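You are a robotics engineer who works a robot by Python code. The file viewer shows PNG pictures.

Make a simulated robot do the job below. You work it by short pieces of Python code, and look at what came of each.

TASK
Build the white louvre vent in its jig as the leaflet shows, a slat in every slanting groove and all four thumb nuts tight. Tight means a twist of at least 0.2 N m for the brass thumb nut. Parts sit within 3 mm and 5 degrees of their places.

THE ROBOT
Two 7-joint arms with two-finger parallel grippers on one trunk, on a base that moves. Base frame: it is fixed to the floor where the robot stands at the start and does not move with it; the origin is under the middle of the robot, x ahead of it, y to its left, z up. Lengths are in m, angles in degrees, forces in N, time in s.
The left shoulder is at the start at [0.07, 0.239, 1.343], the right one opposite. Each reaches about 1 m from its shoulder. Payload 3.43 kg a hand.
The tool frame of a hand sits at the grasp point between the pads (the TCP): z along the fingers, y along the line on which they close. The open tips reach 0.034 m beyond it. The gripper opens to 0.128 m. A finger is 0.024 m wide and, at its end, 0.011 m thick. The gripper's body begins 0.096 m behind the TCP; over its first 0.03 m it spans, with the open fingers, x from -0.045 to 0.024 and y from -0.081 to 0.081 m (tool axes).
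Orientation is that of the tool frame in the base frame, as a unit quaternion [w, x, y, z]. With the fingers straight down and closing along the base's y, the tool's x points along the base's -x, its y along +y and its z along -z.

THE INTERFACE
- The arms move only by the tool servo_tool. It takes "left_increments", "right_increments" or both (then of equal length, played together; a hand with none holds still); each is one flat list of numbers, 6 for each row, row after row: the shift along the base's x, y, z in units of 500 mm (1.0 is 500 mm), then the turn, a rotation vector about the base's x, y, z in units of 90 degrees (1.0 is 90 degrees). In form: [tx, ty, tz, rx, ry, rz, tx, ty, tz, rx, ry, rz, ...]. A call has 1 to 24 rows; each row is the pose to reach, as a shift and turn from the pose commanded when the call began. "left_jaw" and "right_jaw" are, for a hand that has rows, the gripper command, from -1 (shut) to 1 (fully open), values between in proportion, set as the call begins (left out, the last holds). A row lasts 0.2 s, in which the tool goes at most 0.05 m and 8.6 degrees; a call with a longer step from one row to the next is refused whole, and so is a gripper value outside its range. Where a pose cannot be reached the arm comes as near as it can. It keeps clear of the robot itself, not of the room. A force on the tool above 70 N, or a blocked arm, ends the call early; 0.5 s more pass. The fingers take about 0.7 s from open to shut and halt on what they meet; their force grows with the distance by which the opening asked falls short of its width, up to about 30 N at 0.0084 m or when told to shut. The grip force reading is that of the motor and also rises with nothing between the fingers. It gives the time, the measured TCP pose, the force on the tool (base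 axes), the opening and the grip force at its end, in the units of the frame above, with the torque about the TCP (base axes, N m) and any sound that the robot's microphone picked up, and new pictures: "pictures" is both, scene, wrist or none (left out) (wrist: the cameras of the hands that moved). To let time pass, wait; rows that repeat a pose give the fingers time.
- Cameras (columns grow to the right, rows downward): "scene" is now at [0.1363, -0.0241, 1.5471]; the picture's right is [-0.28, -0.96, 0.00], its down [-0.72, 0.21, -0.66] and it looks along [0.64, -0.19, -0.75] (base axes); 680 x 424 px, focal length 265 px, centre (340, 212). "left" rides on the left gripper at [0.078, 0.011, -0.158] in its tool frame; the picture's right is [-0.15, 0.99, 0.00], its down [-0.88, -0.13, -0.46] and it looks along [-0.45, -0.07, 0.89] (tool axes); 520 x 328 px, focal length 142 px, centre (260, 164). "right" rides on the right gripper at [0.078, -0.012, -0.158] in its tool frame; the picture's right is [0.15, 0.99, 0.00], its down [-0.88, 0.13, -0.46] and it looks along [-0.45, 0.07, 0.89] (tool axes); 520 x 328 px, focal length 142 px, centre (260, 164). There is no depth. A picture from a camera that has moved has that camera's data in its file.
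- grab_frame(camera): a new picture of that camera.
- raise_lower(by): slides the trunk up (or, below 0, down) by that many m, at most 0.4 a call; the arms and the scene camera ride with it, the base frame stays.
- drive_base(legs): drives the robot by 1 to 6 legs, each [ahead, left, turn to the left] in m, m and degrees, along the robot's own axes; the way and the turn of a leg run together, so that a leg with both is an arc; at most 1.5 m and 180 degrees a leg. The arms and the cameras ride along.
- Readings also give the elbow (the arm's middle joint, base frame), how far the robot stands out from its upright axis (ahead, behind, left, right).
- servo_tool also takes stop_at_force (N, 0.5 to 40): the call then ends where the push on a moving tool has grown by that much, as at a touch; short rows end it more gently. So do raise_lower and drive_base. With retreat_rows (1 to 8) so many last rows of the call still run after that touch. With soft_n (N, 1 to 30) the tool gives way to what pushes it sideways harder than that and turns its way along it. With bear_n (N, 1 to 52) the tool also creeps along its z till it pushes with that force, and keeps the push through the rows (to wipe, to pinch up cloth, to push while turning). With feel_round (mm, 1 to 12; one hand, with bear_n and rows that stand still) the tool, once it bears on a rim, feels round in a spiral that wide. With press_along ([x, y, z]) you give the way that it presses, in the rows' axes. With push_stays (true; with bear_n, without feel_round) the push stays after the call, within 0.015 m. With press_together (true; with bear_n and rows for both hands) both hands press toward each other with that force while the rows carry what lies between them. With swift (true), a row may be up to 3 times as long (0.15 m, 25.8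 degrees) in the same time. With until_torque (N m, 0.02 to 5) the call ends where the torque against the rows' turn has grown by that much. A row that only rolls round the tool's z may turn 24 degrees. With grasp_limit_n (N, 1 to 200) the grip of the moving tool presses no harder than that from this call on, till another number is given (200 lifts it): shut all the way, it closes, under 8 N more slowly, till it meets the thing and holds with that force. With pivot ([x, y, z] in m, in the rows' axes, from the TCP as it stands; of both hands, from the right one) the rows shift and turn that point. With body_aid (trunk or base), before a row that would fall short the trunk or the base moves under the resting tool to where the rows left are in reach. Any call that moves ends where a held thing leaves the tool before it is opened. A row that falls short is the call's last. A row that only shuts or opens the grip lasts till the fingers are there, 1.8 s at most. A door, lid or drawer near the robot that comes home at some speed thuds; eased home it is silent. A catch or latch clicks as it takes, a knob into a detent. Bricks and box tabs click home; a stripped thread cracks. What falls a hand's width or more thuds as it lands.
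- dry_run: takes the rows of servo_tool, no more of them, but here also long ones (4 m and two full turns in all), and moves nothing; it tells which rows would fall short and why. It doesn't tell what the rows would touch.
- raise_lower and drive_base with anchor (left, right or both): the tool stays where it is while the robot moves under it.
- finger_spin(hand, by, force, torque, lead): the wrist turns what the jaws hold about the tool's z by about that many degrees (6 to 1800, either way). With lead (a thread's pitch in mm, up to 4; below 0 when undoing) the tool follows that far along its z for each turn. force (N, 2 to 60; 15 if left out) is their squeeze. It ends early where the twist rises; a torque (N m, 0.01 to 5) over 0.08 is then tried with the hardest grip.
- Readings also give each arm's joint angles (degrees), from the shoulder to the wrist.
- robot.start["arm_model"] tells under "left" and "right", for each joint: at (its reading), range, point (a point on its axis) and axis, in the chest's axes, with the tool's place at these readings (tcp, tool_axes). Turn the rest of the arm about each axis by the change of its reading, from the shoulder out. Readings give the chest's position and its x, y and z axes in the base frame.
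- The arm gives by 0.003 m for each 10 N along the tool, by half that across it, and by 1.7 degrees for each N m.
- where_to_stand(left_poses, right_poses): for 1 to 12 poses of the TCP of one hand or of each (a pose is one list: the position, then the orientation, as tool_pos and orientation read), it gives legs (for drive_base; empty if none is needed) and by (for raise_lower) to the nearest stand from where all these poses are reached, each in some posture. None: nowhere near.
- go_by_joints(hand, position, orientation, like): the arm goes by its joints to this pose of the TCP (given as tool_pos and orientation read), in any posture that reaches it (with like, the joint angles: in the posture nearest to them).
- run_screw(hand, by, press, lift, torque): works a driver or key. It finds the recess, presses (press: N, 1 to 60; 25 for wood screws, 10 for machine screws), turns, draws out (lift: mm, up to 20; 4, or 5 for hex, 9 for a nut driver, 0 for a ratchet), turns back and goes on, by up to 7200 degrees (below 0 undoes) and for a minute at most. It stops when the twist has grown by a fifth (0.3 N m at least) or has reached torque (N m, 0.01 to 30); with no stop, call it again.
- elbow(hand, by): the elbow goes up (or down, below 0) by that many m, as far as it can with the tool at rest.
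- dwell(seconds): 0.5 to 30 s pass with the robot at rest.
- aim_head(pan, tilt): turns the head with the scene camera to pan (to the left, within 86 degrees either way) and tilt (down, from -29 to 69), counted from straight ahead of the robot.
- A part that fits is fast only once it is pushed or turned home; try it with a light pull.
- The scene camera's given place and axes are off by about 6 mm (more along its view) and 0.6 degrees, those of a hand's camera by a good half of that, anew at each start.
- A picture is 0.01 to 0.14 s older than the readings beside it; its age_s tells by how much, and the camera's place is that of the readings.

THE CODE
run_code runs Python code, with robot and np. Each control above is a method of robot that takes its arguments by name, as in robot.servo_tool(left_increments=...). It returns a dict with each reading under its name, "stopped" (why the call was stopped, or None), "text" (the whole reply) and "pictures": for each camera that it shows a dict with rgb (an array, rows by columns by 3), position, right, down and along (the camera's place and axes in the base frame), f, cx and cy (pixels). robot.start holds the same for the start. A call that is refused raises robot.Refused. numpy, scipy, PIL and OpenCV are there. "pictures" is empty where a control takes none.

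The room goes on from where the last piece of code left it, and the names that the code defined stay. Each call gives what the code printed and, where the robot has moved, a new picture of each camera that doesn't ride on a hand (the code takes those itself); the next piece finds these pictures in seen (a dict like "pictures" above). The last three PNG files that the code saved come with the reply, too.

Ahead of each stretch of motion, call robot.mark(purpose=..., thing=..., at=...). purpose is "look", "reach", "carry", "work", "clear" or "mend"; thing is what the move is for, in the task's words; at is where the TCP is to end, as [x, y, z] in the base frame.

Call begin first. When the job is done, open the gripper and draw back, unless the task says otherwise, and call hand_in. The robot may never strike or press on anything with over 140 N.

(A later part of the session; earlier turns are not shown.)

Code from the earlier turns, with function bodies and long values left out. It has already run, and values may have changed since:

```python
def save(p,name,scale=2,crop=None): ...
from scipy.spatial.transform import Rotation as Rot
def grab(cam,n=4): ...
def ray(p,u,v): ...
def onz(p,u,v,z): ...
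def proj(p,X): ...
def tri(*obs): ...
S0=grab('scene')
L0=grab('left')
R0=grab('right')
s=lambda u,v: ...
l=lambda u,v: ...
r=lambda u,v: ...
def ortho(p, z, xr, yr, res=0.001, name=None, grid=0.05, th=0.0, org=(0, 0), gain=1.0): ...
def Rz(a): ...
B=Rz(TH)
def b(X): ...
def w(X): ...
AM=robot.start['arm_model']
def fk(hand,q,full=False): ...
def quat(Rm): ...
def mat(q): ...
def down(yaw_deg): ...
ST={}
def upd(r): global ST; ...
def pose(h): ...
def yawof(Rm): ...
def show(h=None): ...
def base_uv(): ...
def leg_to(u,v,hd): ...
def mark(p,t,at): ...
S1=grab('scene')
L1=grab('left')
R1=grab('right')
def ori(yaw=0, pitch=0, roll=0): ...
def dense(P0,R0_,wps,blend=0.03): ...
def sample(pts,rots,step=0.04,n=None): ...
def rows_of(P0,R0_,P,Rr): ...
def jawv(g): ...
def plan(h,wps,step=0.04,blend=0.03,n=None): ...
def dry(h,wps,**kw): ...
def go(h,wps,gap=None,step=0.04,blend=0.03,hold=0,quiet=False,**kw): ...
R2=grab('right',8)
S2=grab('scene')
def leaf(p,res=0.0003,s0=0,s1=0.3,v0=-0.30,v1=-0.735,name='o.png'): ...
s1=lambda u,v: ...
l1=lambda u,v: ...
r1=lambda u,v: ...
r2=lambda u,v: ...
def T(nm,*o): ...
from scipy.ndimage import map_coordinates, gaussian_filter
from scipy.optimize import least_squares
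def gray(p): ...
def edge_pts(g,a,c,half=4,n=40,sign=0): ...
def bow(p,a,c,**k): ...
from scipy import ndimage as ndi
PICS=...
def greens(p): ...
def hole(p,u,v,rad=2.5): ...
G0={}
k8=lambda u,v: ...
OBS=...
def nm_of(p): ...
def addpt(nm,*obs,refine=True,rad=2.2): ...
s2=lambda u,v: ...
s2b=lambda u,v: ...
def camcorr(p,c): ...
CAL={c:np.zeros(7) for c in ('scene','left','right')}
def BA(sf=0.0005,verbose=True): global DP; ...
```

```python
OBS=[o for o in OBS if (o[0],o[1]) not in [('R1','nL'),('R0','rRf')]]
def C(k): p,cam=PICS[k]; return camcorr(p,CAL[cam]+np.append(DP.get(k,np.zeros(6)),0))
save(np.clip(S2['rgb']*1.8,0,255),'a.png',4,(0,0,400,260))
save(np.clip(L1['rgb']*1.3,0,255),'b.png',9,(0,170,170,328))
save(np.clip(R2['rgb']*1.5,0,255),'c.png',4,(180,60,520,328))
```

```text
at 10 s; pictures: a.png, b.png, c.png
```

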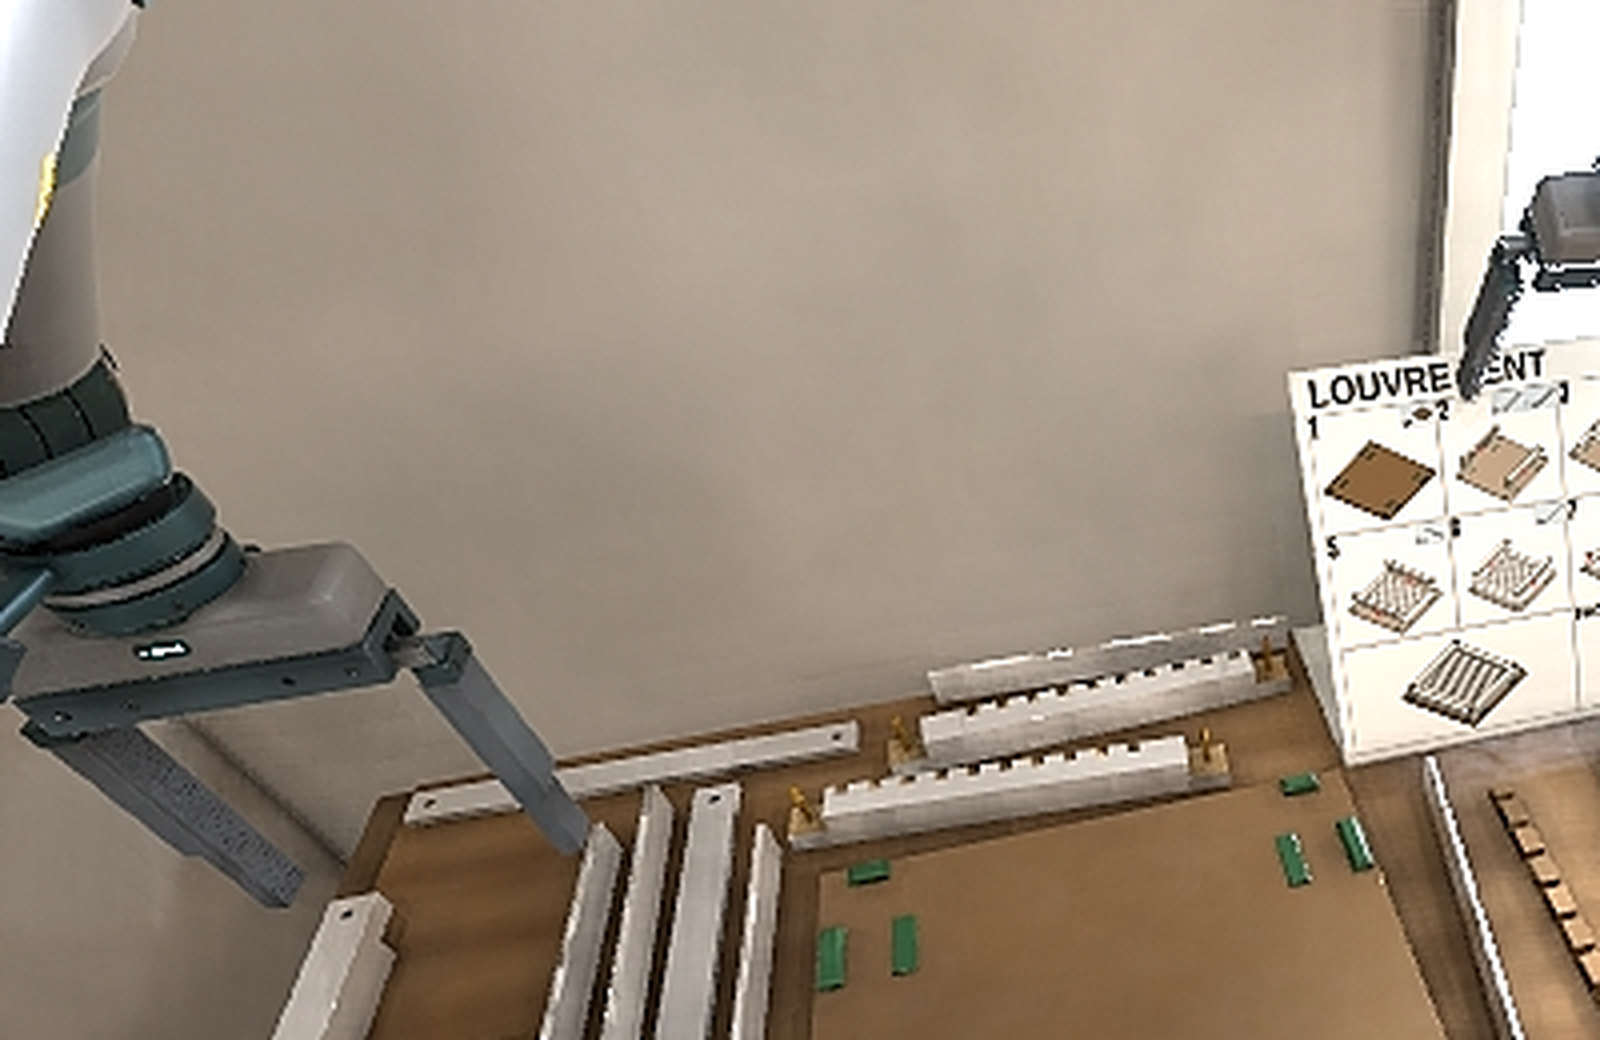

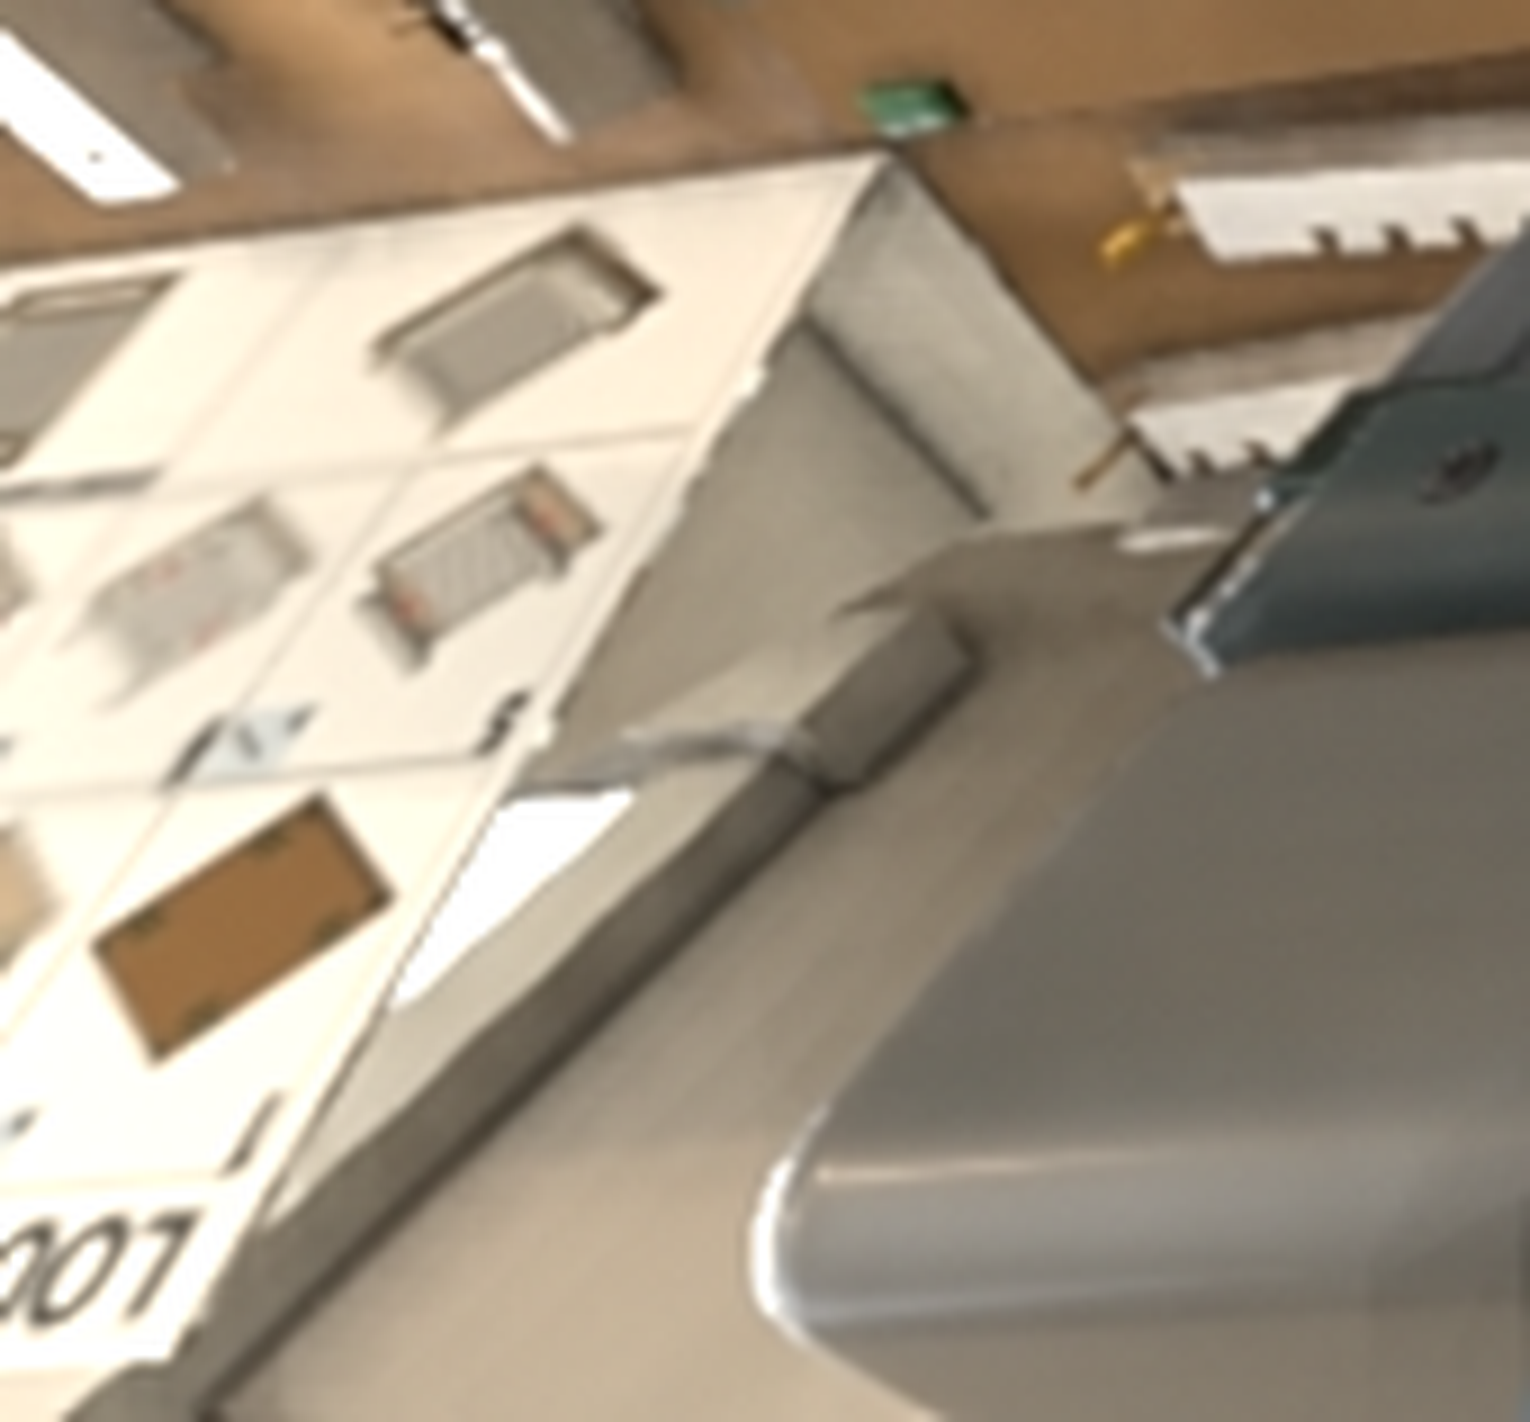

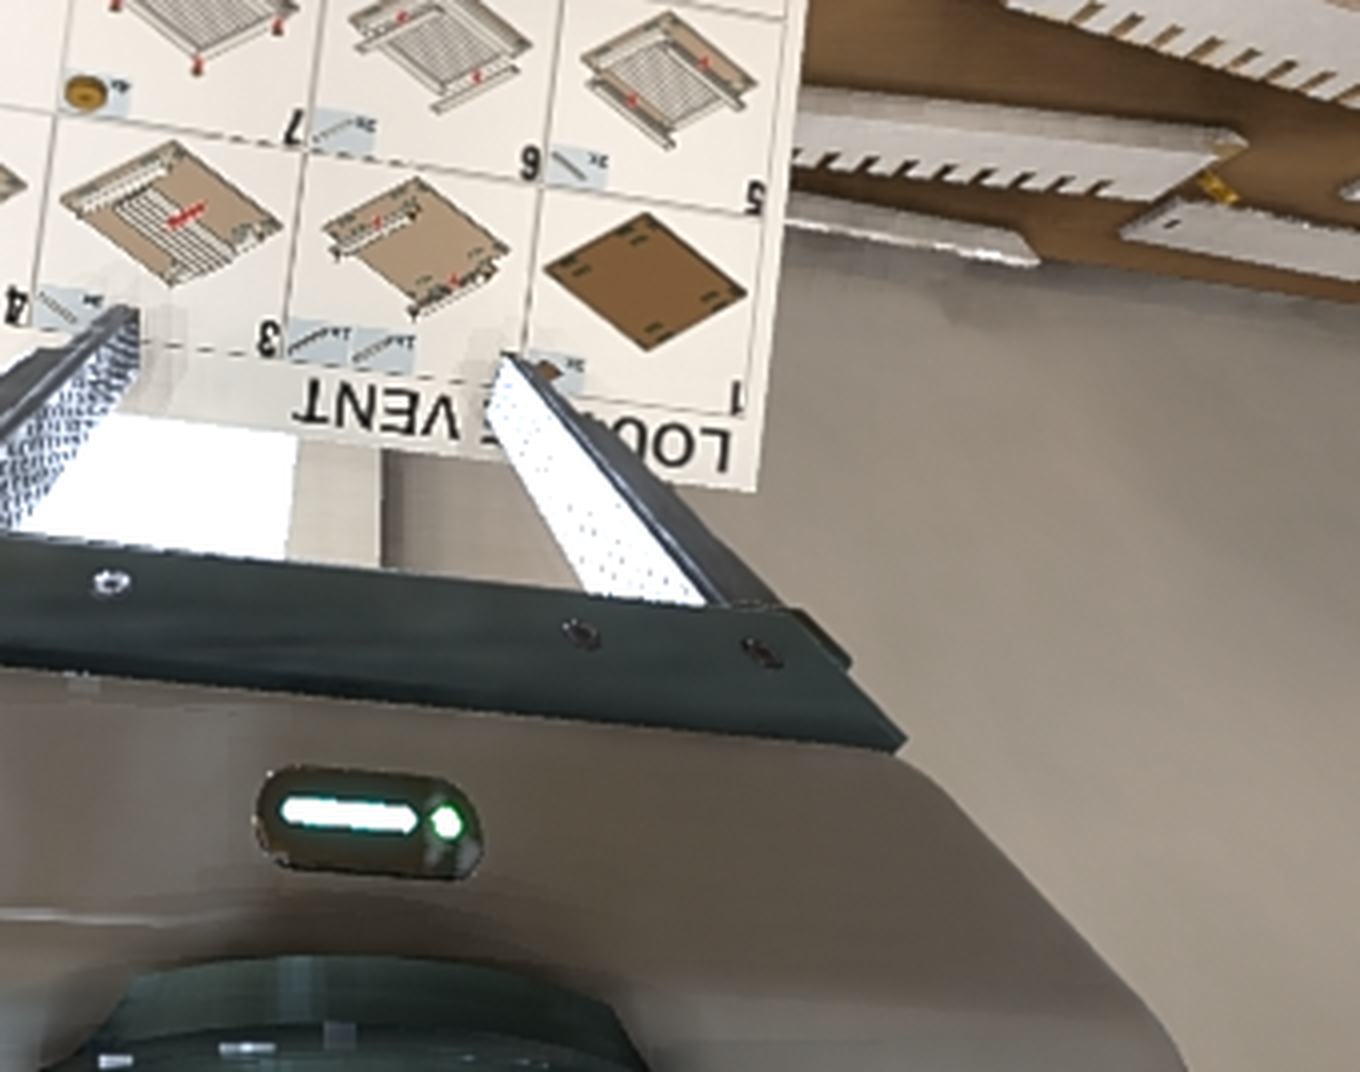

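```python
def vline(*obs):
    A=np.zeros((2,2));c=np.zeros(2)
    for k,u,v in obs:
        o,d=ray(C(k),u,v);o=b(o)[:2];d=b(d)[:2];d/=np.linalg.norm(d);M=np.eye(2)-np.outer(d,d);A+=M;c+=M@o
    return np.linalg.solve(A,c)
print('frame front edge',vline(('S2',1441/4,300/4),('R2',180+382/4,60+500/4),('L1',600/9,170+920/9)))
print('frame-wall edge',vline(('S2',1424/4,300/4),('L1',600/9,170+1020/9)))
print('room corner',vline(('S2',250/4,780/4),('S0',380/2.3,330/2.3)),vline(('S2',250/4,780/4),('R1',1420/3,900/3)))
for k,u,v in [('S2',250/4,780/4),('S0',380/2.3,330/2.3)]:
    o,d=ray(C(k),u,v);o=b(o);d=b(d); print([ (o+d*(uu-o[0])/d[0])[:2] for uu in (1.2,1.22,1.24)])
for uv in [(380,797),(600,753),(900,698)]: print('bench back',b(onz(C('S2'),uv[0]/4,uv[1]/4,0.81)))
print('bench back R2',b(onz(C('R2'),180+1200/4,60+283/4,0.81)))
# gripper points in the left tool frame
PL,RL=pose('left')
def tl(*o):
    X,e=tri(*o); return RL.T@(X-PL),np.round(e,1).tolist()
cS=C('S2');cL=C('L1')
for nm,a,c in [('screw1',(62,716),(1041,605)),('screw2',(129,706),(907,621)),('screw3',(289,680),(601,653)),('screw4',(351,673),(485,665)),('railcornerR',(362,645),(400,733)),('railcornerL',(15,700),(1143,656)),('tipR',(566,853),(641,460)),('tipL',(283,905),(911,421))]:
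    print(nm,tl((cS,a[0]/4,a[1]/4),(cL,c[0]/3,c[1]/3)))
```

```text
frame front edge [ 1.2195 -0.4565]
frame-wall edge [ 1.2445 -0.4506]
room corner [1.238  0.5738] [1.1791 0.5246]
[array([1.2   , 0.5421]), array([1.22  , 0.5587]), array([1.24  , 0.5754])]
[array([1.2   , 0.5536]), array([1.22  , 0.5642]), array([1.24  , 0.5748])]
bench back [1.1684 0.4499 0.81  ]
bench back [1.1762 0.2884 0.81  ]
bench back [1.1809 0.0459 0.81  ]
bench back R2 [1.1841 0.1972 0.81  ]
screw1 (array([ 0.0239,  0.0528, -0.1028]), [[-0.1, 0.2], [-0.3, 0.5]])
screw2 (array([ 0.0235,  0.029 , -0.1026]), [[-0.0, 0.1], [-0.0, 0.2]])
screw3 (array([ 0.0232, -0.03  , -0.1026]), [[0.0, 0.3], [-0.3, 1.1]])
screw4 (array([ 0.0238, -0.0536, -0.1023]), [[0.0, 0.1], [-0.1, 0.2]])
railcornerR (array([ 0.0209, -0.0639, -0.1134]), [[0.0, 0.0], [-0.0, 0.0]])
railcornerL (array([ 0.0156,  0.0681, -0.1086]), [[-0.0, 0.0], [-0.0, 0.0]])
tipR (array([ 0.0111, -0.0672,  0.036 ]), [[0.0, -0.0], [0.0, -0.0]])
tipL (array([0.0119, 0.0667, 0.035 ]), [[-0.2, 0.1], [-0.2, 0.2]])
at 10 s; pictures: none, as the robot has not moved
```

```python
import time
def rod(a,t):
    K=np.array([[0,-a[2],a[1]],[a[2],0,-a[0]],[-a[1],a[0],0]]); return np.eye(3)+np.sin(t)*K+(1-np.cos(t))*K@K
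AMn={h:dict(p=np.array(AM[h]['point']),a=np.array(AM[h]['axis'])/np.linalg.norm(AM[h]['axis'],axis=1)[:,None],at=np.radians(AM[h]['at']),lim=np.radians(AM[h]['range']),tcp=np.array(AM[h]['tcp']),ax=np.array(AM[h]['tool_axes']).T) for h in AM}
def fk2(h,q):
    m=AMn[h];R=np.eye(3);t=np.zeros(3);pts=np.zeros((7,3));axs=np.zeros((7,3))
    for i in range(7):
        p=m['p'][i];pts[i]=R@p+t;axs[i]=R@m['a'][i];Ri=rod(m['a'][i],q[i]-m['at'][i]);t=t+R@(p-Ri@p);R=R@Ri
    return R@m['tcp']+t,R@m['ax'],pts,axs
def ik(h,P,Rm,q0,it=60,cen=0.15):
    lim=AMn[h]['lim'];q=np.clip(np.radians(q0),lim[:,0],lim[:,1])
    for k in range(it):
        p,A,pts,axs=fk2(h,q);E=Rm@A.T
        e=np.concatenate([P-p,0.3*Rot.from_matrix(E).as_rotvec()])
        J=np.vstack([np.cross(axs,p-pts).T,0.3*axs.T]);Ji=J.T@np.linalg.inv(J@J.T+1e-4*np.eye(6))
        g=np.exp(-(q-lim[:,0])/0.25)-np.exp(-(lim[:,1]-q)/0.25)
        dq=Ji@e+(np.eye(7)-Ji@J)@(g*cen*4)*(k<it-8); dq*=min(1,0.3/np.abs(dq).max()); q=np.clip(q+dq,lim[:,0],lim[:,1])
    return np.degrees(q),np.linalg.norm(e),pts
def ik_b(h,stand,Pb,Rw,q0=None,**k):
    u,v,hd,z=stand;Rc=Rz(np.radians(hd));P=Rc.T@(np.array(Pb)-[u+0.003,v,z]);Rm=Rc.T@B.T@Rw
    sg=1 if h=='right' else -1
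    q,e,pts=ik(h,P,Rm,q0 if q0 is not None else [80,50,-85*sg,80,-90*sg,85,0],**k)
    lim=np.degrees(AMn[h]['lim']);mg=np.minimum(q-lim[:,0],lim[:,1]-q)
    return q,e,mg.min(),Rc@pts[3]+[u,v,z]
# yaw: 0 camera near, 90 camera right, 180 camera far, -90 camera left
KP={'st1':([1.022,-0.047,0.855],ori(-90)),'st1p':([0.782,0.062,0.87],ori(180)),'st2':([1.095,-0.12,0.855],ori(-90)),'st2p':([0.782,-0.267,0.87],ori(0)),
'ins0':([0.70,-0.10,0.867],ori(-90,-45)),'ins9':([0.925,-0.10,0.867],ori(-90,-45)),'ins9pre':([0.955,-0.10,0.90],ori(-90,-45)),
's10':([1.158,-0.15,0.865],ori(-90)),'L2':([0.93,0.215,0.865],ori(180)),'L3':([0.897,0.253,0.865],ori(180)),'N1':([0.63,0.26,0.865],ori(-90)),'R4':([0.87,-0.75,0.865],ori(180)),'R2':([0.76,-0.68,0.865],ori(180)),
'railL':([0.845,0.406,0.85],ori(180)),'sB':([1.14,0.25,0.846],ori(-90)),'nutNR':([0.627,-0.267,0.89],ori(180)),'nutFL':([0.937,0.062,0.89],ori(180))}
t0=time.time()
for stand in [(0.25,-0.12,45,1.22),(0.25,-0.12,60,1.22),(0.25,0.0,60,1.22),(0.25,-0.12,75,1.22),(0.25,-0.25,60,1.22)]:
    print(stand)
    for k_,(P,Rw) in KP.items():
        q,e,mg,el=ik_b('right',stand,P,Rw); print('  ',k_,np.round(q),'FAIL %.3f'%e if e>0.002 else '',round(mg),np.round(el,2))
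print(time.time()-t0)
```

```text
(0.25, -0.12, 45, 1.22)
   st1 [ 79.  62. -94.  87. -94.  76. -20.]  39 [ 0.88 -0.34  1.18]
   st1p [  84.   50. -101.  119. -101.   78.  116.]  25 [ 0.89 -0.25  1.18]
   st2 [ 77.  65. -92.  74. -91.  76. -36.]  39 [ 0.87 -0.36  1.17]
   st2p [  49.  101.  -80.  140. -110.   65.  -91.]  4 [ 0.74 -0.57  1.26]
   ins0 [ 62.  72. -88. 117. -62.  76. -11.]  27 [ 0.85 -0.42  1.15]
   ins9 [  81.   60. -108.   69.  -50.   94.  -43.]  21 [ 0.88 -0.33  1.18]
   ins9pre [  86.   58. -112.   63.  -47.   99.  -46.]  16 [ 0.89 -0.31  1.19]
   s10 [ 79.  61. -93.  56. -88.  77. -50.]  38 [ 0.88 -0.33  1.18]
   L2 [  84.   31. -100.   71.  -90.   77.   86.]  38 [ 0.87 -0.11  1.18]
   L3 [  85.   26. -100.   70.  -90.   77.   89.]  38 [ 0.86 -0.07  1.18]
   N1 [  86.   15. -104.  101.  -96.   76.   42.]  38 [ 0.82 -0.    1.19]
   R4 [  53.  118. -114.   72.  -45.   47.  -23.]  29 [ 0.64 -0.63  1.31]
   R2 [  33.  126. -114.  102.  -36.   22.  -25.]  21 [ 0.63 -0.6   1.4 ]
   railL [ 80.  -5. -93.  22. -92.  80.  72.]  18 [0.71 0.1  1.15]
   sB [ 79.  17. -89.  19. -92.  79. -43.] FAIL 0.078 17 [0.79 0.03 1.14]
   nutNR [  44.  107.  -89.  144. -131.   69.  113.] FAIL 0.221 0 [ 0.71 -0.59  1.29]
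   nutFL [  86.   52. -100.   95.  -93.   78.   88.]  37 [ 0.89 -0.27  1.2 ]
(0.25, -0.12, 60, 1.22)
   st1 [ 63.  85. -82.  96. -94.  72. -18.]  43 [ 0.89 -0.34  1.19]
   st1p [  75.   71.  -93.  129. -105.   80.  119.]  15 [ 0.91 -0.24  1.18]
   st2 [ 60.  88. -80.  83. -88.  71. -36.]  44 [ 0.88 -0.36  1.2 ]
   st2p [  39.  121.  -93.  142. -118.   42.  -87.]  2 [ 0.76 -0.48  1.37]
   ins0 [ 43.  92. -79. 123. -59.  64. -18.]  21 [ 0.87 -0.39  1.21]
   ins9 [ 63.  83. -90.  79. -52.  92. -42.]  23 [ 0.89 -0.33  1.18]
   ins9pre [ 74.  82. -97.  74. -52.  98. -44.]  17 [ 0.9  -0.32  1.19]
   s10 [ 64.  85. -82.  66. -85.  73. -49.]  42 [ 0.89 -0.34  1.19]
   L2 [ 82.  54. -97.  87. -94.  77.  93.]  38 [ 0.91 -0.11  1.18]
   L3 [ 83.  49. -98.  86. -93.  76.  97.]  39 [ 0.9  -0.08  1.18]
   N1 [  86.   34. -104.  113. -100.   76.   51.]  31 [0.86 0.03 1.19]
   R4 [  76.  136. -127.   62.  -54.   57.  -28.]  11 [ 0.62 -0.59  1.27]
   R2 [  50.  136. -139.   93.  -23.   26.  -43.]  8 [ 0.64 -0.55  1.39]
   railL [ 82.  26. -98.  59. -90.  77.  93.]  38 [0.82 0.08 1.16]
   sB [ 78.  34. -87.  19. -89.  79. -45.] FAIL 0.026 17 [0.82 0.07 1.14]
   nutNR [  48.  132. -116.  144. -145.   53.  108.] FAIL 0.249 0 [ 0.67 -0.53  1.39]
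   nutFL [ 78.  75. -91. 106. -96.  79.  91.]  36 [ 0.91 -0.27  1.19]
(0.25, 0.0, 60, 1.22)
   st1 [ 51.  98. -79. 100. -89.  63. -28.]  44 [ 0.85 -0.3   1.25]
   st1p [  57.   89.  -81.  140. -109.   75.  113.]  4 [ 0.88 -0.25  1.2 ]
   st2 [ 51.  99. -81.  83. -80.  62. -48.]  48 [ 0.85 -0.3   1.25]
   st2p [  25.  128. -105.  133. -121.   16.  -98.]  11 [ 0.74 -0.34  1.43]
   ins0 [ 33. 106. -85. 125. -55.  58. -39.]  19 [ 0.83 -0.31  1.29]
   ins9 [ 38.  94. -75.  80. -50.  91. -55.]  24 [ 0.87 -0.27  1.22]
   ins9pre [ 39.  93. -70.  75. -52.  98. -55.]  17 [ 0.87 -0.27  1.22]
   s10 [ 54.  94. -80.  65. -76.  67. -61.]  48 [ 0.86 -0.27  1.22]
   L2 [ 77.  70. -92. 103. -98.  77.  93.]  38 [ 0.91 -0.11  1.18]
   L3 [ 79.  65. -95. 104. -98.  77. 100.]  38 [ 0.92 -0.08  1.18]
   N1 [  83.   46. -105.  133. -107.   79.   60.]  11 [0.9  0.07 1.17]
   R4 [  99.  130. -113.   19.  -76.   79.  -50.] FAIL 0.026 17 [ 0.71 -0.42  1.15]
   R2 [  73.  144. -135.   65.  -46.   52.  -41.]  3 [ 0.56 -0.48  1.29]
   railL [ 82.  44. -99.  87. -95.  76. 104.]  39 [0.89 0.08 1.17]
   sB [ 77.  53. -92.  44. -87.  76. -39.]  39 [0.91 0.01 1.16]
   nutNR [  46.  144. -130.  144. -146.   32.   88.] FAIL 0.095 0 [ 0.6  -0.42  1.43]
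   nutFL [ 61.  91. -78. 115. -96.  75.  85.]  29 [ 0.87 -0.26  1.22]
(0.25, -0.12, 75, 1.22)
   st1 [ 47. 106. -83. 101. -84.  54. -22.]  41 [ 0.89 -0.29  1.28]
   st1p [  54.   94.  -79.  136. -107.   71.  121.]  8 [ 0.91 -0.22  1.22]
   st2 [ 46. 108. -88.  86. -71.  52. -43.]  39 [ 0.88 -0.3   1.29]
   st2p [  37.  133. -117.  139. -132.   22.  -79.]  5 [ 0.77 -0.38  1.43]
   ins0 [ 31. 110. -90. 126. -46.  47. -40.]  18 [ 0.88 -0.28  1.32]
   ins9 [ 30. 102. -81.  83. -35.  79. -60.]  36 [ 0.9  -0.25  1.27]
   ins9pre [ 26. 102. -75.  77. -34.  86. -61.]  29 [ 0.9  -0.25  1.28]
   s10 [ 48. 104. -89.  69. -63.  57. -58.]  43 [ 0.89 -0.28  1.27]
   L2 [ 72.  78. -87.  97. -96.  76.  95.]  39 [ 0.93 -0.11  1.18]
   L3 [ 75.  73. -90.  97. -96.  77. 101.]  38 [ 0.92 -0.07  1.18]
   N1 [  82.   54. -101.  125. -104.   78.   57.]  19 [0.89 0.06 1.18]
   R4 [  87.  147. -129.   41.  -56.   67.  -40.] FAIL 0.019 0 [ 0.65 -0.52  1.22]
   R2 [  64.  147. -147.   82.  -29.   36.  -44.] FAIL 0.084 0 [ 0.65 -0.5   1.35]
   railL [ 81.  51. -96.  77. -93.  76. 101.]  39 [0.87 0.08 1.17]
   sB [ 74.  59. -89.  33. -84.  77. -41.]  31 [0.9  0.02 1.16]
   nutNR [  50.  147. -139.  144. -156.   40.  105.] FAIL 0.182 0 [ 0.67 -0.46  1.42]
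   nutFL [ 55.  99. -76. 113. -93.  69.  91.]  31 [ 0.9  -0.25  1.25]
(0.25, -0.25, 60, 1.22)
   st1 [ 76.  69. -91.  86. -94.  76. -13.]  39 [ 0.91 -0.36  1.18]
   st1p [ 83.  54. -99. 112. -99.  78. 119.]  32 [ 0.91 -0.24  1.18]
   st2 [ 73.  74. -88.  76. -91.  75. -28.]  40 [ 0.91 -0.39  1.18]
   st2p [  47.  102.  -81.  143. -113.   64.  -73.]  1 [ 0.84 -0.56  1.26]
   ins0 [ 56.  76. -81. 115. -61.  69.  -5.]  29 [ 0.9  -0.42  1.15]
   ins9 [  75.   69. -101.   71.  -48.   91.  -37.]  24 [ 0.91 -0.35  1.17]
   ins9pre [  82.   68. -106.   65.  -46.   96.  -39.]  19 [ 0.92 -0.34  1.19]
   s10 [ 75.  72. -89.  60. -88.  76. -42.]  39 [ 0.91 -0.37  1.18]
   L2 [ 83.  35. -98.  60. -89.  77.  85.]  38 [ 0.86 -0.11  1.18]
   L3 [ 83.  30. -98.  56. -88.  77.  86.]  38 [ 0.84 -0.07  1.17]
   N1 [  86.   21. -103.   87.  -93.   76.   37.]  39 [ 0.8  -0.02  1.18]
   R4 [  43.  127. -127.   90.  -24.   29.  -30.]  20 [ 0.71 -0.64  1.38]
   R2 [  35.  132. -129.  116.  -31.    9.  -24.]  15 [ 0.69 -0.63  1.43]
   railL [ 80.  -3. -88.   2. -93.  79.  65.] FAIL 0.046 0 [0.7  0.05 1.15]
   sB [ 79.  27. -88.  19. -90.  79. -38.] FAIL 0.101 17 [ 0.79 -0.02  1.14]
   nutNR [  47.   98.  -89.  144. -130.   79.  137.] FAIL 0.242 0 [ 0.85 -0.54  1.24]
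   nutFL [ 85.  58. -98.  90. -92.  78.  92.]  37 [ 0.92 -0.27  1.2 ]
5.613950967788696
at 10 s; pictures: none, as the robot has not moved
```

```python
GP=np.array([[x,y,z] for x in (-0.012,0.012) for y in (-0.075,0.075) for z in (0.034,)]+[[x,y,z] for x in (-0.045,0.024) for y in (-0.081,0.081) for z in (-0.096,-0.15)]+[[0.1,0,-0.15]])
def body(h,q,stand):
    u,v,hd,z=stand;Rc=Rz(np.radians(hd));o=np.array([u,v,z])
    p,A,pts,axs=fk2(h,np.radians(q))
    S=[(pts[1]+(pts[3]-pts[1])*t,0.07) for t in (0.5,1)]+[(pts[3]+(pts[5]-pts[3])*t,0.055) for t in (0.5,1)]+[(p+A@g,0.003) for g in GP]
    return np.array([Rc@s_[0]+o for s_ in S]),np.array([s_[1] for s_ in S]),Rc@p+o,np.array([s_[0] for s_ in S])
def clear_room(X,rad):
    wall=np.where(X[:,0]<0.68,0.49,0.56)-X[:,1]-rad
    du=0.57-X[:,0]; dz=X[:,2]-0.86
    bench=np.where((du>0)&(dz>0),np.hypot(du,dz),np.maximum(du,dz))-rad
    return min(wall.min(),bench.min(),(1.23-X[:,0]-rad).min())
stand0=(0.243,-0.119,0,1.223); qL=np.array(ST['left_joint angles'])
def evalpath(q1,verbose=False):
    P0=body('left',qL,stand0)[2];P1=body('left',q1,stand0)[2];cl=1;dev=0;zs=9;tr=9
    for t in np.linspace(0,1,21):
        X,rad,p,Xc=body('left',qL+t*(q1-qL),stand0);c=clear_room(X,rad);cl=min(cl,c)
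        d=P1-P0;s_=np.clip((p-P0)@d/(d@d),0,1);dev=max(dev,np.linalg.norm(p-P0-s_*d));zs=min(zs,p[2]-min(P0[2],P1[2]))
        tr=min(tr,(np.hypot(Xc[2:,0],Xc[2:,1])-rad[2:]).min())
        if verbose: print(round(t,2),p,round(c,3))
    rmax=(np.hypot(Xc[:,0],Xc[:,1])+rad).max()
    return cl,dev,zs,tr,rmax
rng=np.random.default_rng(0); lim=np.array(AM['left']['range'])
def cost(q):
    if (q<lim[:,0]+12).any() or (q>lim[:,1]-8).any(): return 9
    cl,dev,zs,tr,rmax=evalpath(q)
    return 3*max(0,0.06-cl)+2*max(0,dev-0.17)+2*max(0,-0.03-zs)+2*max(0,0.2-tr)+max(0,rmax-0.38)+0.00005*np.abs(q-qL).sum()
best=[]
for q0 in [[-20,5,0,120,0,-90,129],[-20,5,0,120,150,90,129],[-10,5,0,135,90,80,129],[-10,5,0,135,0,60,129]]:
    q=np.array(q0,float);c=cost(q)
    for it in range(350):
        q2=q+rng.normal(size=7)*np.array([8,5,8,6,15,12,15])*(1 if it<200 else 0.4);c2=cost(q2)
        if c2<c:q,c=q2,c2
    print(np.round(q),round(c,3),np.round(evalpath(q),3),fk2('left',np.radians(q))[0],fk2('left',np.radians(q))[1][:,2]); best.append(q)
```

```text
[ -14.  -11.   11.  123.   66. -102.  136.] 1.097 [-0.109  0.414  0.     0.205  0.459] [ 0.3496  0.029  -0.424 ] [ 0.1376 -0.9392 -0.3148]
[-34.  -5.  11. 133.  77. 105. 145.] 0.48 [-0.037  0.135 -0.027  0.19   0.527] [ 0.0709  0.4794 -0.3023] [-0.4767  0.8544  0.2069]
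[-12.  -7.   2. 134.  68. 104. 146.] 0.449 [-0.037  0.159 -0.029  0.208  0.517] [ 0.2019  0.4341 -0.2536] [-0.4627  0.8832  0.0766]
[-50.  -2.   4. 132.  79. 106. 151.] 0.468 [-0.044  0.159 -0.019  0.199  0.513] [ 0.0146  0.4718 -0.3214] [-0.3078  0.9202  0.2421]
at 10 s; pictures: none, as the robot has not moved
```

```python
def plan2(wl,wr,step=0.04,blend=0.05):
    dl=dense(*pose('left'),wl,blend); dr=dense(*pose('right'),wr,blend)
    n=max(len(sample(*dl,step)[0]),len(sample(*dr,step)[0]))
    return dict(left_increments=rows_of(*pose('left'),*sample(*dl,n=n)),right_increments=rows_of(*pose('right'),*sample(*dr,n=n))),n
wl=[([0.60,0.17,1.01],ori(0))]
wr=[([0.97,-0.53,1.09],ori(-25,15)),([0.77,-0.60,0.99],ori(-135))]
a,n=plan2(wl,wr,step=0.045); print(n); print(robot.dry_run(**a)['text'])
# where would it be after the turn
for hd in (15,30,45): print(hd,Rz(np.radians(hd))@(np.array([0.77,-0.60,0])-[0.243,-0.119,0])+[0.25,-0.12,0],Rz(np.radians(hd))@(np.array([0.60,0.17,0])-[0.243,-0.119,0])+[0.25,-0.12,0])
```

```text
21
left hand would fall short: row 9, 10, 11, 12, 13, 14, 15, 16, 17, 18, 19, 20, 21 (row 9: the arm would meet the robot's body; short by 0.007 m and 0.0 degrees; the last pose is in reach with the trunk moved by -0.1 m; with body_aid the robot looks for a place from which the rows are in reach)
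15 [ 0.8835 -0.4482  0.    ] [0.52   0.2516 0.    ]
30 [ 0.9469 -0.2731  0.    ] [0.4147 0.3088 0.    ]
45 [ 0.9628 -0.0875  0.    ] [0.2981 0.3368 0.    ]
at 10 s; pictures: scene
```

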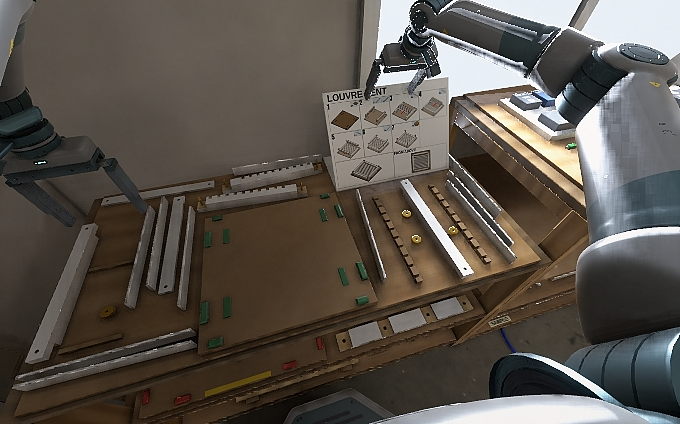

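```python
def dry_t(h,wps,**kw):
    P0,R0_=pose(h); P,Rr=plan(h,wps,**kw)
    if len(P)>24: P,Rr=plan(h,wps,n=24,blend=kw.get('blend',0.03))
    return robot.dry_run(**{h+'_increments':rows_of(P0,R0_,P,Rr)})['text']
for P,Rw in [([0.60,0.23,1.01],ori(0)),([0.58,0.26,1.0],ori(0)),([0.55,0.27,0.95],ori(0)),([0.60,0.21,0.94],ori(0)),([0.62,0.20,0.96],ori(0,20)),([0.62,0.12,0.98],ori(0,10,-30)),([0.55,0.15,0.98],ori(0,0,-30)),([0.5,0.23,0.98],ori(0,-20,0)),([0.5,0.3,1.03],ori(0))]:
    print(P,np.round(yawof(Rw)),dry_t('left',[(P,Rw)])[:260])
```

```text
[0.6, 0.23, 1.01] [ 0.  0. -0.] every row is in reach
[0.58, 0.26, 1.0] [ 0.  0. -0.] left hand would fall short: row 10 (row 10: joint 4 at its end (1 is at the shoulder); short by 0.008 m and 0.0 degrees; the last pose is in reach with the trunk moved by -0.1 m; with body_aid the robot looks for a place from which the rows are in reach)
[0.55, 0.27, 0.95] [ 0.  0. -0.] left hand would fall short: row 10, 11 (row 10: joint 4 at its end (1 is at the shoulder); short by 0.022 m and 0.0 degrees; the last pose is in reach with the trunk moved by 0.1 m; with body_aid the robot looks for a place from which the rows are in reach)
[0.6, 0.21, 0.94] [ 0.  0. -0.] left hand would fall short: row 10 (row 10: joint 3, 4 at its end (1 is at the shoulder); short by 0.007 m and 0.0 degrees; the last pose is in reach with the trunk moved by 0.05 m; with body_aid the robot looks for a place from which the rows are in reach)
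[0.62, 0.2, 0.96] [ -0. -20.   0.] left hand would fall short: row 7, 8, 9 (row 7: joint 3, 4 at its end (1 is at the shoulder); short by 0.018 m and 1.0 degrees; the last pose is in reach with the trunk moved by 0.2 m; with body_aid the robot looks for a place from which the rows are in reach)
[0.62, 0.12, 0.98] [ -3. -10. -30.] left hand would fall short: row 9, 10 (row 9: joint 3, 4 at its end (1 is at the shoulder); short by 0.004 m and 0.0 degrees; the last pose is in reach with the trunk moved by 0.1 m; with body_aid the robot looks for a place from which the rows are in reach)
[0.55, 0.15, 0.98] [  0.   0. -30.] left hand would fall short: row 10, 11 (row 10: joint 4 at its end (1 is at the shoulder); short by 0.023 m and 2.0 degrees; the last pose is in reach with the trunk moved by 0.1 m; with body_aid the robot looks for a place from which the rows are in reach)
[0.5, 0.23, 0.98] [-0. 20. -0.] left hand would fall short: row 11, 12 (row 11: joint 4 at its end (1 is at the shoulder); short by 0.014 m and 0.0 degrees; the last pose is in reach with the trunk moved by 0.1 m; with body_aid the robot looks for a place from which the rows are in reach)
[0.5, 0.3, 1.03] [ 0.  0. -0.] left hand would fall short: row 10, 11, 12 (row 10: joint 4 at its end (1 is at the shoulder); short by 0.03 m and 0.0 degrees; the last pose is in reach with the trunk moved by -0.15 m; with body_aid the robot looks for a place from which the rows are in reac
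at 10 s; pictures: scene
```

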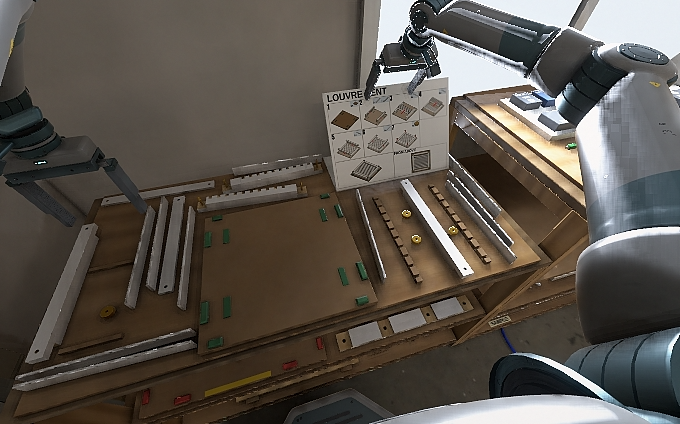

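```python
wl=[([0.60,0.228,1.01],ori(35))]
a,n=plan2(wl,wr,step=0.045); t_=robot.dry_run(**a)['text']; print(n,t_)
def snap(name,cam,n=4):
    PICS[name]=(grab(cam,n),cam); return PICS[name][0]
if 'every row' in t_:
    mark('reach','stile',[0.77,-0.60,0.99])
    r_=upd(robot.servo_tool(**a,left_jaw=jawv(0.05),right_jaw=jawv(0.05))); show()
    R3=snap('R3','right'); S3=snap('S3','scene'); L3=snap('L3','left')
    save(R3,'r.png',3,(0,0,520,300))
```

```text
21 every row is in reach
left uvz [0.6023 0.2298 1.013 ] ypr [34.74  0.36 -0.01] F [0.5 0.2 0.5] M [-0.02 -0.    0.  ] gap 0.0504 gf 0.1 q [140.1, -12.8, 143.3, 144.1, 78.4, 32.1, 114.3] elb [0.6  0.05 1.53] stop None
right uvz [ 0.7721 -0.5995  0.9894] ypr [-134.85   -0.11    0.31] F [-0.2 -0.2  1.1] M [ 0.03 -0.01 -0.04] gap 0.0504 gf 0.0 q [92.5, 73.1, -92.5, 106.5, -89.2, 89.3, -11.7] elb [ 0.47 -0.76  1.23] stop None
at 15 s; pictures: scene, r.png
```

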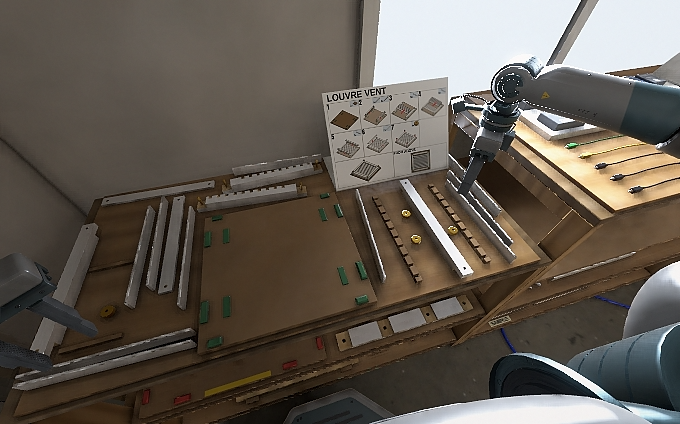

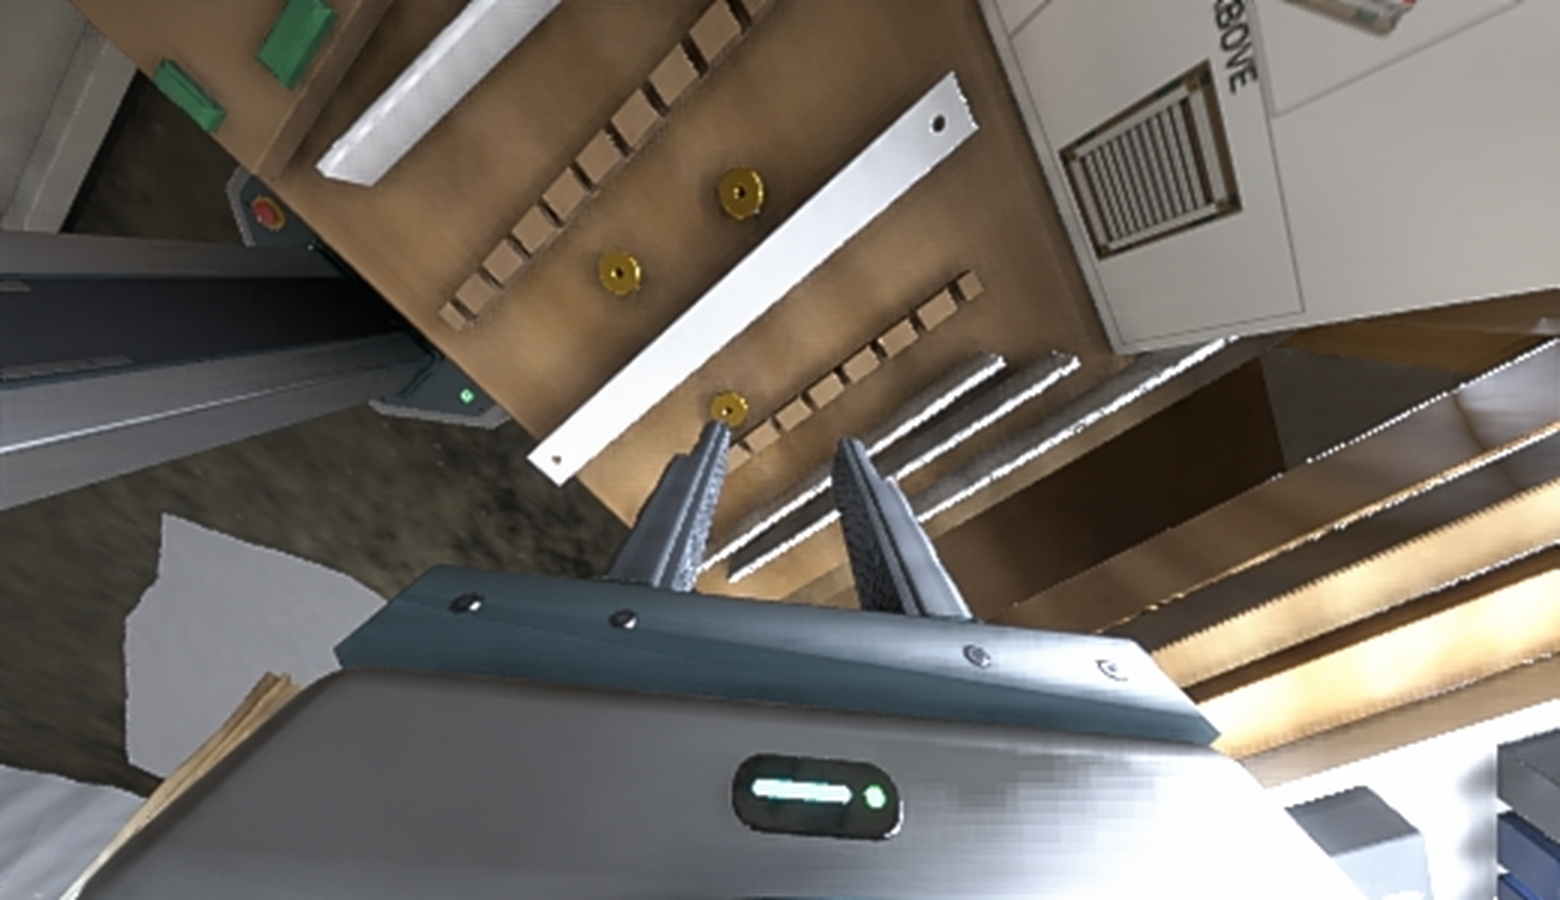

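```python
r3=lambda u,v:(R3,u/3,v/3)
addpt('rRn',r3(557,459)); addpt('rRf',r3(938,123),rad=3.5)
addpt('n1',r3(619,272),rad=2.2); addpt('n2',r3(741,192),rad=2.5); addpt('n3',r3(729,409),rad=1.8)
def add_greens(pn,names=None,tol=5,skip=()):
    p,cam=PICS[pn]; q=camcorr(p,CAL[cam]); gs=greens(p)
    for nm in names or [k for k in G0 if k[0] in 'eoi' and len(k)==3]:
        X=w(G0[nm])
        if nm in skip or len(gs)==0 or (X-q['position'])@q['along']<0.02: continue
        uv=proj(q,X); d=np.hypot(*(gs[:,:2]-uv).T); d[np.isnan(d)]=99; i=d.argmin()
        if d[i]<tol: OBS.append([pn,nm,gs[i,0],gs[i,1]]); print(pn,nm,np.round(gs[i],1),np.round(gs[i,:2]-uv,1))
add_greens('R3',['eNR']); add_greens('S3')
BA()
leaf(C('R3'),0.00015,0.0,0.10,-0.55,-0.70,'a.png')
save(L3,'l.png',3,(0,0,520,300))
```

```text
S3 eFL [217.2 217.9  40. ] [0.1 0.2]
S3 eFR [324.7 195.8  32. ] [0.1 0.2]
S3 eNL [214.8 342.5 118. ] [0.1 0.1]
S3 eNR [362. 300.  82.] [-0.   0.1]
S3 oFL [207.7 239.4  92. ] [0.  0.2]
S3 oFR [338.3 210.9  54. ] [-0.   0.2]
S3 oNL [204.2 312.6 159. ] [0.  0.1]
S3 oNR [361.7 270.5 116. ] [0.1 0.3]
S3 iFL [226. 236.  82.] [-0.   0.1]
S3 iFR [322.8 214.7  59. ] [-0.   0.1]
S3 iNL [226.6 306.9 141. ] [-0.1  0.2]
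S3 iNR [343.  275.8 106. ] [ 0. -0.]
scene [ 1.5  1.2 -3.6] [-0.38  0.04 -0.16] 0.0 sd [1.9 2.2 1.5] [0.13 0.12 0.15]
left [ 2.5 -7.1 -6.1] [-0.12  0.12  0.07] -0.0 sd [1.8 1.9 2.1] [0.17 0.15 0.14]
right [ 0.5 -0.9  5. ] [ 0.1  -0.24  0.23] 0.0 sd [1.  1.5 1.7] [0.18 0.12 0.12]
cost 36.810046932634826 rms 0.15749861459764616 median 0.06291765042183783
eFL [0.9588 0.0648 0.8269] [4.9 2.  5.4]
eFR [ 0.9583 -0.2633  0.8299] [1.2 1.2 2.5]
eNL [0.6006 0.0633 0.8278] [1.  1.2 2.5]
eNR [ 0.6028 -0.2658  0.8273] [0.8 0.9 2.5]
iFL [0.8836 0.0399 0.826 ] [1.2 1.2 2.6]
iFR [ 0.8849 -0.2395  0.8267] [0.9 0.9 2.4]
iNL [0.6736 0.0392 0.826 ] [1.  1.1 2.4]
iNR [ 0.6749 -0.2406  0.8263] [0.6 0.8 2.4]
lfBL [ 0.9842 -0.3095  0.8141] [1.  1.  2.5]
lfTL [ 1.1344 -0.3075  1.0741] [1.3 1.3 2.2]
lfTR [ 1.1348 -0.7279  1.0731] [8.  7.8 5.1]
n1 [ 0.7314 -0.4717  0.8216] [0.7 0.6 2.6]
n2 [ 0.8257 -0.4861  0.8219] [0.9 0.7 2.6]
n3 [ 0.7301 -0.5886  0.8221] [0.7 0.9 2.7]
nL [0.743  0.3065 0.8199] [1.5 1.5 2.8]
oFL [0.8842 0.0884 0.8275] [1.3 1.3 2.7]
oFR [ 0.8837 -0.2876  0.8304] [0.9 0.9 2.4]
oNL [0.6731 0.0877 0.8279] [1.  1.2 2.4]
oNR [ 0.6747 -0.2895  0.8304] [0.7 0.8 2.5]
rLf [1.0066 0.4105 0.8396] [2.3 2.2 3.1]
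rLn [0.6791 0.406  0.8388] [1.5 1.6 2.7]
rRf [ 0.9323 -0.5303  0.8407] [1.  0.8 2.5]
rRn [ 0.6041 -0.5363  0.8408] [0.6 0.7 2.5]
s1c1 [ 0.9964 -0.1816  0.8403] [1.  1.1 2.5]
s1c2 [ 1.0286 -0.1825  0.8409] [1.  1.2 2.5]
s2c1 [1.0781 0.0188 0.8401] [1.4 1.7 3. ]
s2c2 [1.1091 0.0234 0.8387] [1.5 1.8 3. ]
sAf [1.0834 0.1891 0.8168] [2.5 1.7 3.5]
sAn [0.7742 0.1875 0.8149] [1.3 1.4 2.5]
sBl [1.1383 0.4058 0.8169] [6.  3.9 5.4]
sBr [1.1352 0.0977 0.8144] [1.6 1.7 3.2]
st1L [1.0292 0.1111 0.8547] [2.1 1.6 3.2]
st1R [ 1.0105 -0.2004  0.8534] [1.  1.1 2.5]
st2L [1.0908 0.0359 0.8574] [1.4 1.8 3. ]
[]
{'S0': ([0.0, 0.0, 0.0], [-0.01, -0.0, 0.0]), 'L0': ([-0.0, 0.2, -0.1], [-0.04, -0.01, -0.02]), 'R0': ([-0.1, 0.2, 0.1], [-0.02, 0.01, -0.03]), 'S1': ([0.0, 0.0, -0.0], [0.0, -0.0, 0.01]), 'L1': ([0.1, -0.3, -0.0], [0.03, 0.01, 0.02]), 'R1': ([0.0, -0.2, -0.1], [0.01, -0.01, 0.05]), 'R2': ([-0.1, 0.1, 0.0], [0.01, -0.01, -0.02]), 'S2': ([-0.1, -0.1, 0.0], [-0.0, 0.0, -0.02]), 'R3': ([0.1, -0.1, 0.0], [0.01, 0.01, 0.01]), 'S3': ([0.0, -0.0, -0.1], [0.01, -0.0, 0.0]), 'L3': ([0.0, -0.0, 0.0], [0.0, 0.0, -0.0])}
at 15 s; pictures: a.png, l.png
```

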